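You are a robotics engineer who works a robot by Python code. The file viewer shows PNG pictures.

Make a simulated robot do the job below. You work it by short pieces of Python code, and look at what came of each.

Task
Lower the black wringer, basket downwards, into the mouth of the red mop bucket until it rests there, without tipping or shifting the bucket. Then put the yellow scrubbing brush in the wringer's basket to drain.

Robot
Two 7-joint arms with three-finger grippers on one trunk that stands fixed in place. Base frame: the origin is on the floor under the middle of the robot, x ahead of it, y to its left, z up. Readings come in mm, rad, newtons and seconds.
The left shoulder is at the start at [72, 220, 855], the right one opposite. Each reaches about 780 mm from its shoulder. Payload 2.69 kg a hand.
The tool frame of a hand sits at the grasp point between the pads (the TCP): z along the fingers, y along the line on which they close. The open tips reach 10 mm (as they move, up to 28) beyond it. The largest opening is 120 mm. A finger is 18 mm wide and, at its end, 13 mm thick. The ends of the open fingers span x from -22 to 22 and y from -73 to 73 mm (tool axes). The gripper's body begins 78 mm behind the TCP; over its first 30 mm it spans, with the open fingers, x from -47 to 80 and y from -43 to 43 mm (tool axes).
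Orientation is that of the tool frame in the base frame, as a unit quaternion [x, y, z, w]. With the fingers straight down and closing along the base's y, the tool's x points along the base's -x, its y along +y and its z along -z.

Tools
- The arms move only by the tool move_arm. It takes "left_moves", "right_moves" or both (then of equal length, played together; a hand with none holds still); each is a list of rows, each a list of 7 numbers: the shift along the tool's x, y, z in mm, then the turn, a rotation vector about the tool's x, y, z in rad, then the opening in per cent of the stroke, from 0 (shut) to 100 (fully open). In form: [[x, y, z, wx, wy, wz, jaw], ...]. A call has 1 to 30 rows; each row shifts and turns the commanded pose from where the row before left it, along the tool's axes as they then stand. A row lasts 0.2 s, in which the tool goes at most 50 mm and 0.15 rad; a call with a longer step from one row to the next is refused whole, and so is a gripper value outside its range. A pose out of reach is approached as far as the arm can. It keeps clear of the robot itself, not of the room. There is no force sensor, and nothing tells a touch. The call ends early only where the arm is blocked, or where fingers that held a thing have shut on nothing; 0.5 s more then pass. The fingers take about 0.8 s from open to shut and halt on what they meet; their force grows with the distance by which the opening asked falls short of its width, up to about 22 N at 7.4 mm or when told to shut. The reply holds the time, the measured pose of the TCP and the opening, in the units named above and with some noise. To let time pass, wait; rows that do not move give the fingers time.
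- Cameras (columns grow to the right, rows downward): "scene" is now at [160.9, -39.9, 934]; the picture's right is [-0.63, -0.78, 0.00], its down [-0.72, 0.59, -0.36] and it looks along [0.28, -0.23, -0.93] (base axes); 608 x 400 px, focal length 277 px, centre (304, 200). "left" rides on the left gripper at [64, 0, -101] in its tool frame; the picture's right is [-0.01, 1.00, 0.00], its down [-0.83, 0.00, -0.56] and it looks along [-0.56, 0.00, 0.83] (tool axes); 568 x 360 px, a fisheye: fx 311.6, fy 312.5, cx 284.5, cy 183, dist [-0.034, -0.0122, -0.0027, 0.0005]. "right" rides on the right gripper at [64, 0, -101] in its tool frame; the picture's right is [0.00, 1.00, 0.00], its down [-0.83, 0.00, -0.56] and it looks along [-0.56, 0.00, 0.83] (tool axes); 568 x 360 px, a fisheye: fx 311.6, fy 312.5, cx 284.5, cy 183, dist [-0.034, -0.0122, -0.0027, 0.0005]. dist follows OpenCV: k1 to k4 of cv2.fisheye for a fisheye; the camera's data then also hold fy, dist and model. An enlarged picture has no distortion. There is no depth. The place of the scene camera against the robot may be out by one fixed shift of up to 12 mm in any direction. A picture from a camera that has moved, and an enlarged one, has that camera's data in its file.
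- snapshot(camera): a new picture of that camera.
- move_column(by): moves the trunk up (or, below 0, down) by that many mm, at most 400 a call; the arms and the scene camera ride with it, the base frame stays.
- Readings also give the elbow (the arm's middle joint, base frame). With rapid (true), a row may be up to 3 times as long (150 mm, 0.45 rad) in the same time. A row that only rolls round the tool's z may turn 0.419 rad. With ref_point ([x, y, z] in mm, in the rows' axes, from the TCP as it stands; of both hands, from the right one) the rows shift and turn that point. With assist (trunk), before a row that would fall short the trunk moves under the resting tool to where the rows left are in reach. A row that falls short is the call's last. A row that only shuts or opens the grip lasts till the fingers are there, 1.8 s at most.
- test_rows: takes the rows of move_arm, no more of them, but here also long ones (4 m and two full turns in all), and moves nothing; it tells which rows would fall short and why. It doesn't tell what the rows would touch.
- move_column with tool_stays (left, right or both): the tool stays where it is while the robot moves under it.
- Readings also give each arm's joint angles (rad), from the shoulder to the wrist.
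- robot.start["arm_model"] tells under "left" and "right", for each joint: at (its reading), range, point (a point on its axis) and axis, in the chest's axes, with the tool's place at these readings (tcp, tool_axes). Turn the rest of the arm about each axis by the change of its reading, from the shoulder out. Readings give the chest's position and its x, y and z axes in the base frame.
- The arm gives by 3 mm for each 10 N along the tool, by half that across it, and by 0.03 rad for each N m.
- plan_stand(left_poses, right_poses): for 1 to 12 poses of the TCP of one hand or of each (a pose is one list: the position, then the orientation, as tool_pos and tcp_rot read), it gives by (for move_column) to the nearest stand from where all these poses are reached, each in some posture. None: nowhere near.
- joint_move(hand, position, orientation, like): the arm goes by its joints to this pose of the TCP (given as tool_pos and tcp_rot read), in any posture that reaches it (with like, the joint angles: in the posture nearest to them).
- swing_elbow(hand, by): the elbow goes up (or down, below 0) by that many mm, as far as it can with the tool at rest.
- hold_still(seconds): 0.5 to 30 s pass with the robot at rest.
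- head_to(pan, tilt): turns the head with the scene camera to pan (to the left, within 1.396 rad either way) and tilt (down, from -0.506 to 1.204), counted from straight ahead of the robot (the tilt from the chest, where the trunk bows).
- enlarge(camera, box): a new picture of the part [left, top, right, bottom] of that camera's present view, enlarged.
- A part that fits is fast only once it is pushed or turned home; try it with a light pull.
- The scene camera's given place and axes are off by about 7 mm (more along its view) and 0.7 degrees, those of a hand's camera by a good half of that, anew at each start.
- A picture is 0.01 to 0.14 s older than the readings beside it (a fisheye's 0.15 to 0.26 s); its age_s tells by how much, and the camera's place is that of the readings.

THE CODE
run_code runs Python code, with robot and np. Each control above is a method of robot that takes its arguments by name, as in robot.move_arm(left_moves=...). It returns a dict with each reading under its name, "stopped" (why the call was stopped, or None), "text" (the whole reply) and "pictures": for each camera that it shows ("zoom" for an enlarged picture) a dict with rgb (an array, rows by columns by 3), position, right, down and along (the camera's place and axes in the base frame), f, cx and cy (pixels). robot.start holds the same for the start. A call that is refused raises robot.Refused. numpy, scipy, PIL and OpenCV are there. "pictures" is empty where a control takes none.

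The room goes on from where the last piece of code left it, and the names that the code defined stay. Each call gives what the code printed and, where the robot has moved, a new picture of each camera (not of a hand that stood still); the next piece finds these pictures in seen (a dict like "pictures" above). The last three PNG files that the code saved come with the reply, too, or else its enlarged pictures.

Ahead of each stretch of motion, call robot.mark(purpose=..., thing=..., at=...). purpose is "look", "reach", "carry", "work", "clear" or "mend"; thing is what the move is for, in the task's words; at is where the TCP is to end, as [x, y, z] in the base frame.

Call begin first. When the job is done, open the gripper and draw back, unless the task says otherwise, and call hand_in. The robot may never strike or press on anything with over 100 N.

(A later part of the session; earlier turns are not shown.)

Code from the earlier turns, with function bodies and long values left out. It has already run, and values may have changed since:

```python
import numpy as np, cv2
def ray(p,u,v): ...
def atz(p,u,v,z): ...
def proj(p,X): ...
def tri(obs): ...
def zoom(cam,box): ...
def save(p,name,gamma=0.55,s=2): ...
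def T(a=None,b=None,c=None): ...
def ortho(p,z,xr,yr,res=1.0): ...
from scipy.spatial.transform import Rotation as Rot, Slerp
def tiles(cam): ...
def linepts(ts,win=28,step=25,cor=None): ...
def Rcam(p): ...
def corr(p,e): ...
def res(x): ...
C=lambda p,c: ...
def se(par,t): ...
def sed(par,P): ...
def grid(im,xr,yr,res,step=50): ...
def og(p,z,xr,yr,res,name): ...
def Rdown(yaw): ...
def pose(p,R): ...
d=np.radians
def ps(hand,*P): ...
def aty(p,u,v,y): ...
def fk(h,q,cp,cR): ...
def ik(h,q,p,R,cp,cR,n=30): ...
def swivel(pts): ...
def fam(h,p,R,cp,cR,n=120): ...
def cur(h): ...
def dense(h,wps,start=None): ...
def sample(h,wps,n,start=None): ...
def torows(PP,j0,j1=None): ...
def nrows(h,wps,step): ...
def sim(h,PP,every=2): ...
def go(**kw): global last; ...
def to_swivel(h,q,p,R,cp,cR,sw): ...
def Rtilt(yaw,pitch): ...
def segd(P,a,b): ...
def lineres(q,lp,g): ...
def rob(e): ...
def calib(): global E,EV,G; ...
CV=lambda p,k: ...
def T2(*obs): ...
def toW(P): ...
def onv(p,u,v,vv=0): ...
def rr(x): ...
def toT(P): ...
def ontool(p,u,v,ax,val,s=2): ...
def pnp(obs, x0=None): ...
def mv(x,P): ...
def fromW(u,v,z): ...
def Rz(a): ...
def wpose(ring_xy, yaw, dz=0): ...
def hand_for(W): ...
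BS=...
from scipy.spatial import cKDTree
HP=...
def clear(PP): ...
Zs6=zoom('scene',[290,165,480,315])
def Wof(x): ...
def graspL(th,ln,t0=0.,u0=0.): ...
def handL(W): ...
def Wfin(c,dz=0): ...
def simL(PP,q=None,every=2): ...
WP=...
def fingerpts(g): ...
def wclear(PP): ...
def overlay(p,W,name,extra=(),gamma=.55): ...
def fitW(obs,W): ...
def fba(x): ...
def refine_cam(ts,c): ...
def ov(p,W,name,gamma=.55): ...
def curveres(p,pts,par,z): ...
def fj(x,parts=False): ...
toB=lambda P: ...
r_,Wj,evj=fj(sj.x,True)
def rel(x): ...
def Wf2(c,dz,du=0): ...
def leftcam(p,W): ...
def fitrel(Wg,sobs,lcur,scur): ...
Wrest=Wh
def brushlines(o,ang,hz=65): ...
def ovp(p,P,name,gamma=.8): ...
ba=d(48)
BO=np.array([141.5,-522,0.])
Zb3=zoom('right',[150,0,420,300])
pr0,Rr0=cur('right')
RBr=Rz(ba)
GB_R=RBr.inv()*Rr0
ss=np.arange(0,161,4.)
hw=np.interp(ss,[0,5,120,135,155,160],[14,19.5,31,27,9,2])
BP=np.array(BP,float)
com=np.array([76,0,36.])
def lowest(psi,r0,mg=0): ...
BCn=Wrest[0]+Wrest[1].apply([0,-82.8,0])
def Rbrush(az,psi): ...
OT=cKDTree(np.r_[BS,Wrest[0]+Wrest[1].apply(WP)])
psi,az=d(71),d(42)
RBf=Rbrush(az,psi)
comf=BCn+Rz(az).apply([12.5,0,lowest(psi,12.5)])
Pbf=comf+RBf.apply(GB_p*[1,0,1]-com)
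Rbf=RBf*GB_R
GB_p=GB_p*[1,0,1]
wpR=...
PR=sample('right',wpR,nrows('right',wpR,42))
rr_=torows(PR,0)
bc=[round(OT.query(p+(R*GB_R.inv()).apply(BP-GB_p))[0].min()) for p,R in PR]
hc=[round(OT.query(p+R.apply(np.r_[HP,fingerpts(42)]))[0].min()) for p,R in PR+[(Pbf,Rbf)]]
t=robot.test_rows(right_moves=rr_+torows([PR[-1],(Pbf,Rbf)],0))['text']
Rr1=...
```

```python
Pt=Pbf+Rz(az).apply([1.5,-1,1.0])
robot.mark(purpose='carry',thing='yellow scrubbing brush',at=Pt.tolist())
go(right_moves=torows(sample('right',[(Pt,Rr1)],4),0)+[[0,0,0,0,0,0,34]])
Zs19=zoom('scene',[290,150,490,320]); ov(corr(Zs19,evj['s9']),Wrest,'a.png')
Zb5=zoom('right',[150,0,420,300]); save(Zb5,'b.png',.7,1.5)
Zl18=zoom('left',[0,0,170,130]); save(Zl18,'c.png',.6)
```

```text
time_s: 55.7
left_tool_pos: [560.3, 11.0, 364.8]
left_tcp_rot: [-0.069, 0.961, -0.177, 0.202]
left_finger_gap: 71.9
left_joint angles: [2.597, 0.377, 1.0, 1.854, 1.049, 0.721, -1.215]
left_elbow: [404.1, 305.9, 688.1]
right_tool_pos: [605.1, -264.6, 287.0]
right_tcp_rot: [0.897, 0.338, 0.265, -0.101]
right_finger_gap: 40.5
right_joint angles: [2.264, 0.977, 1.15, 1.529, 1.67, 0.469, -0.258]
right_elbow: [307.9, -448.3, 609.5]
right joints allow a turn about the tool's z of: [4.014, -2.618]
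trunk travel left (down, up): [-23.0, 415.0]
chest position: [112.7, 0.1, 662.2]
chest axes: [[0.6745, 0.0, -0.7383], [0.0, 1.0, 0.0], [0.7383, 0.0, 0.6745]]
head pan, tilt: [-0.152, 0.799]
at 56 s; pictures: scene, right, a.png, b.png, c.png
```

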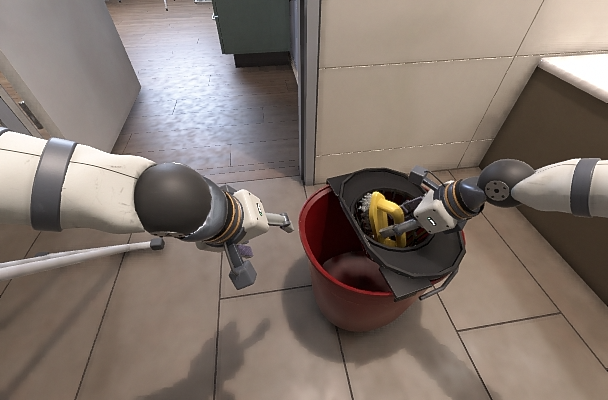

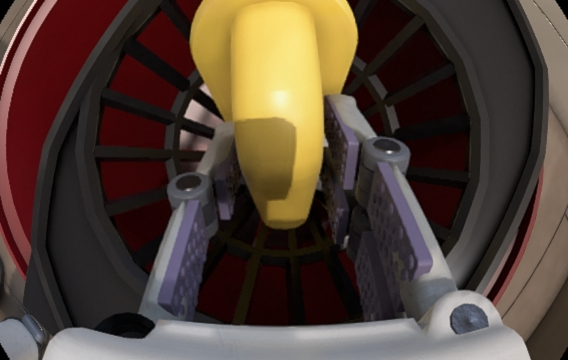

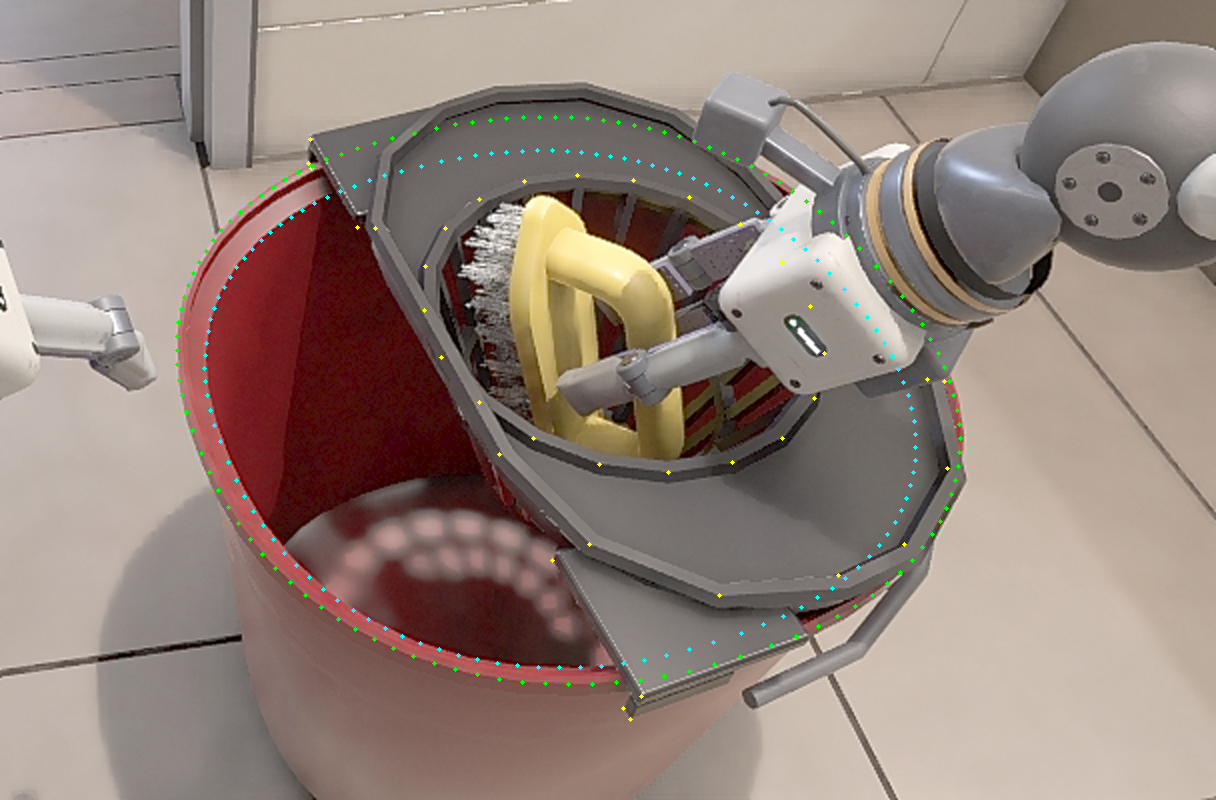

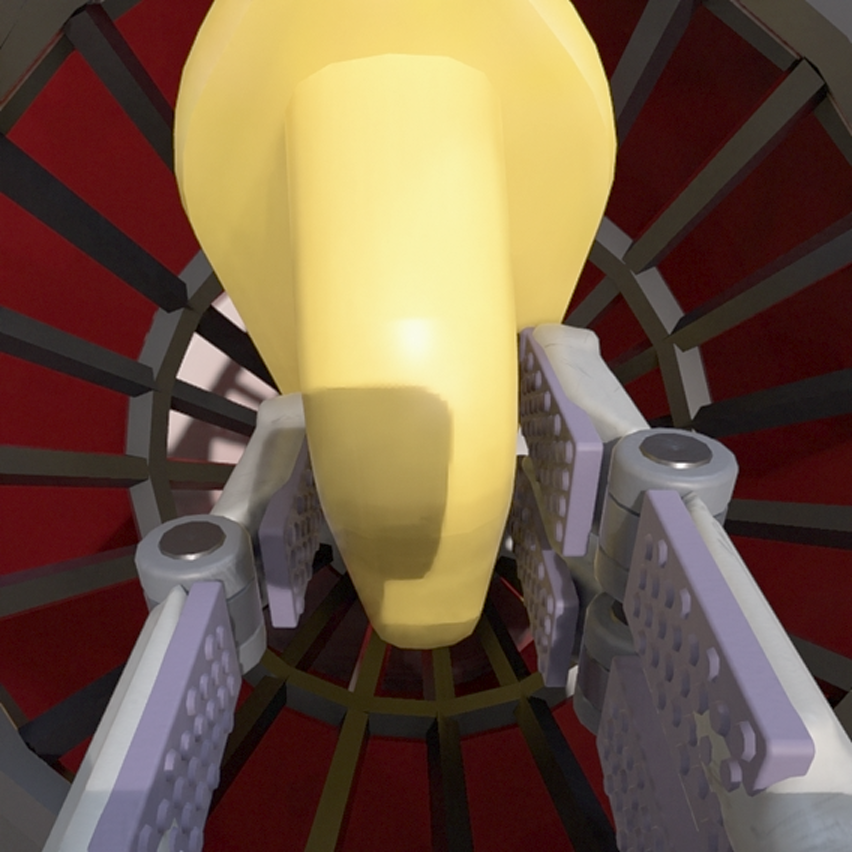

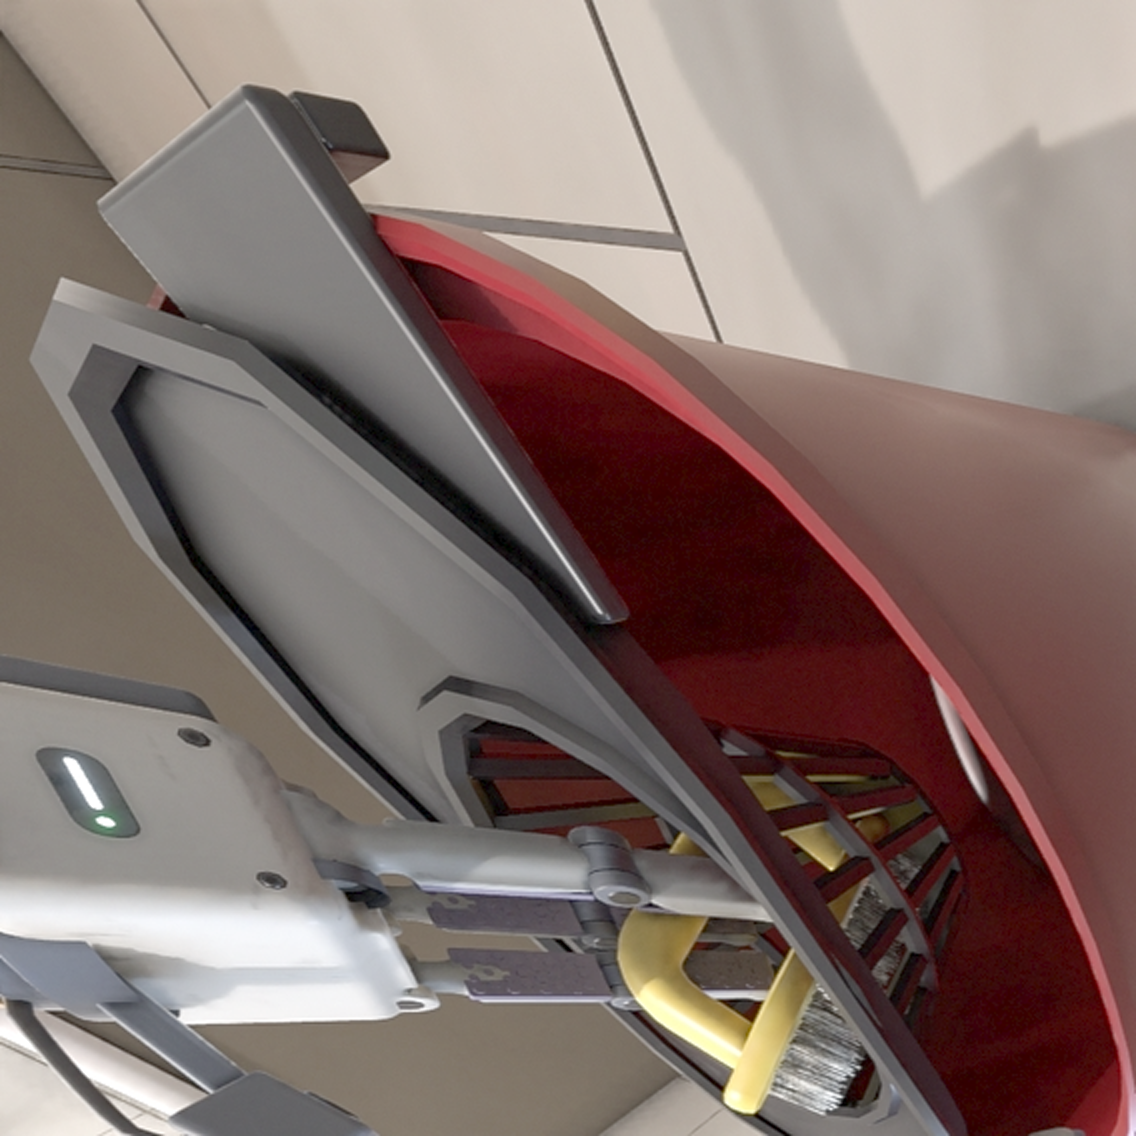

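```python
p0,R0=cur('right')
wpR=[(p0-R0.apply([0,0,75]),R0),(p0-R0.apply([0,0,150])+[-45,-40,0],R0)]
rr_=torows(sample('right',wpR,7),34)
for r_,j in zip(rr_,(34,40,50,65,80,100,100)): r_[6]=j
t=robot.test_rows(right_moves=rr_)['text']; print(t); assert 'every row' in t
robot.mark(purpose='clear',thing='yellow scrubbing brush',at=wpR[-1][0].tolist())
go(right_moves=rr_)
Zs20=zoom('scene',[290,150,490,335]); ov(corr(Zs20,evj['s9']),Wrest,'a.png')
save(zoom('left',[0,0,170,170]),'b.png',.6,1.5)
Zs21=zoom('scene',[290,165,480,315]); save(np.hstack([Zs6['rgb'],Zs21['rgb']]),'c.png',.7,1)
```

```text
every row is in reach
time_s: 57.6
left_tool_pos: [560.3, 10.9, 364.8]
left_tcp_rot: [-0.069, 0.961, -0.177, 0.202]
left_finger_gap: 71.9
left_joint angles: [2.597, 0.377, 1.0, 1.854, 1.049, 0.721, -1.215]
left_elbow: [404.1, 305.9, 688.1]
right_tool_pos: [498.6, -359.0, 410.4]
right_tcp_rot: [0.897, 0.338, 0.266, -0.1]
right_finger_gap: 119.9
right_joint angles: [2.581, 1.578, 1.211, 1.957, 1.74, 0.869, -0.44]
right_elbow: [151.9, -514.4, 642.6]
right joints allow a turn about the tool's z of: [3.316, -2.443]
trunk travel left (down, up): [-23.0, 415.0]
chest position: [112.7, 0.1, 662.2]
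chest axes: [[0.6745, 0.0, -0.7383], [0.0001, 1.0, 0.0], [0.7383, -0.0001, 0.6745]]
head pan, tilt: [-0.152, 0.799]
at 58 s; pictures: scene, right, a.png, b.png, c.png
```

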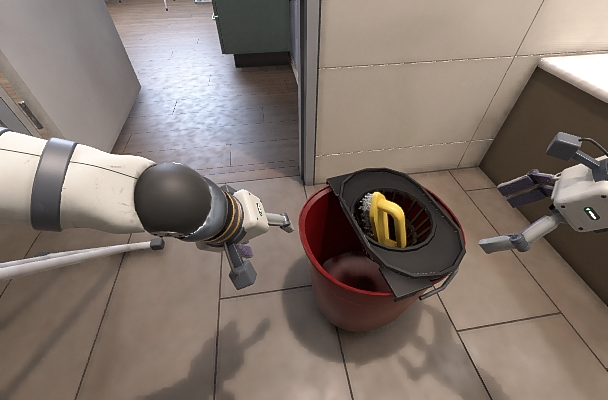

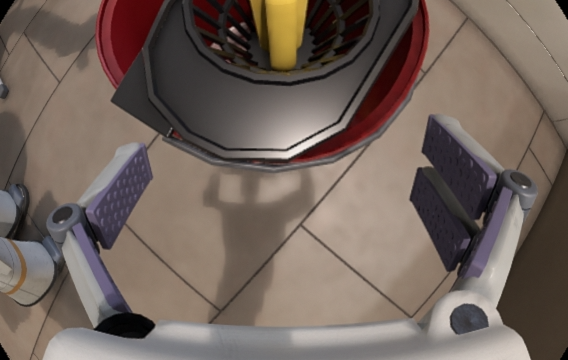

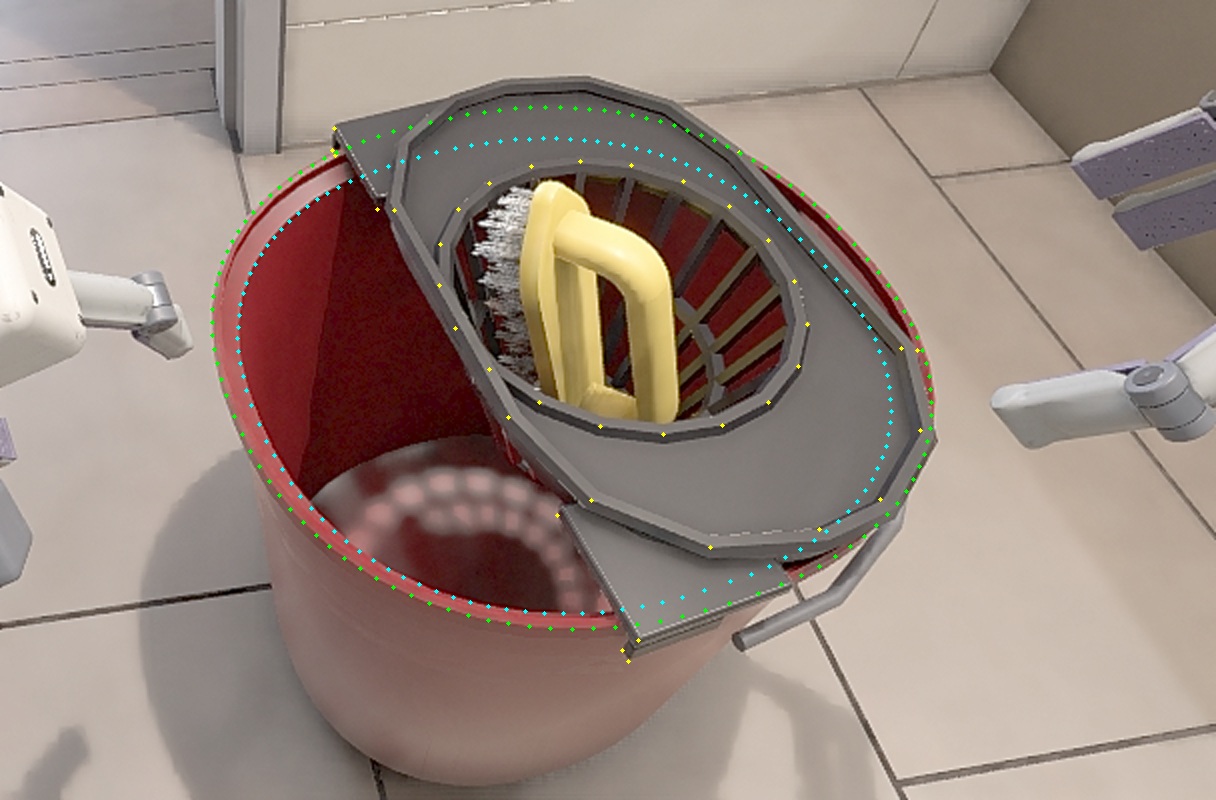

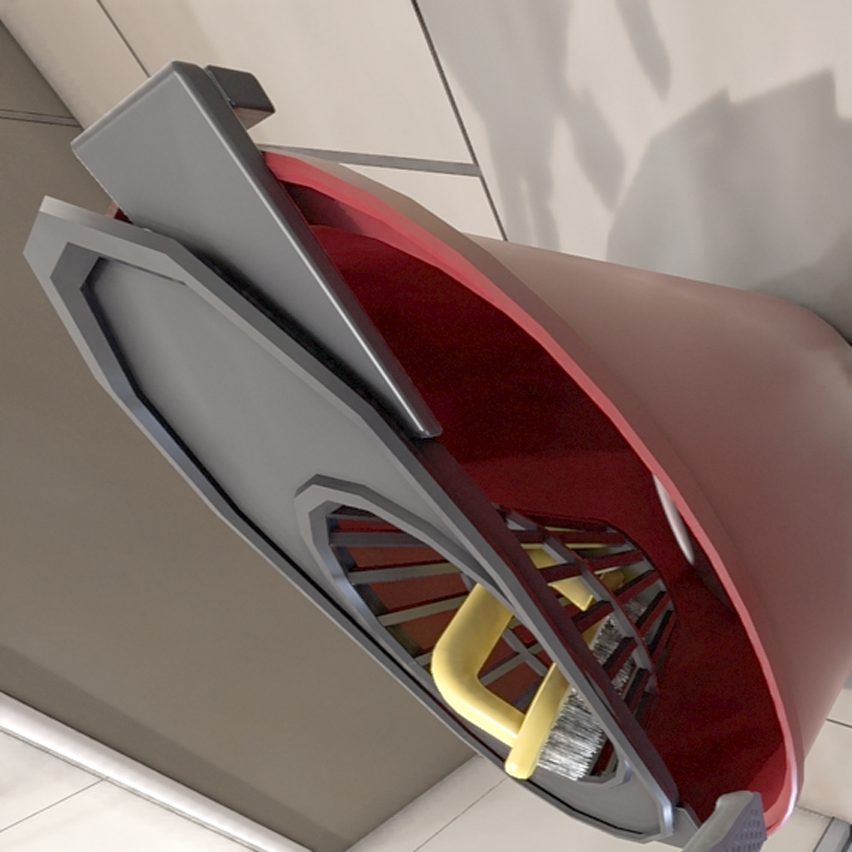

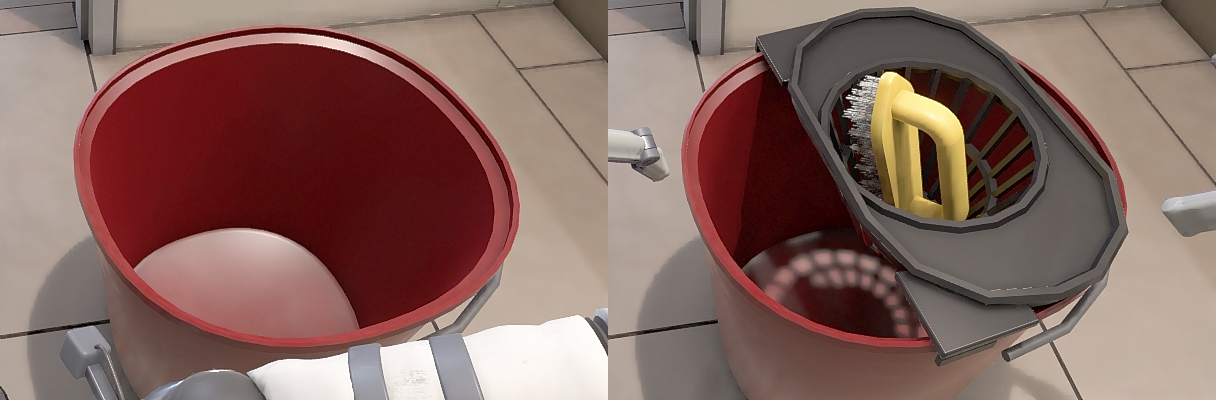

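Request:
hand_in()

```text
Handed in.
```

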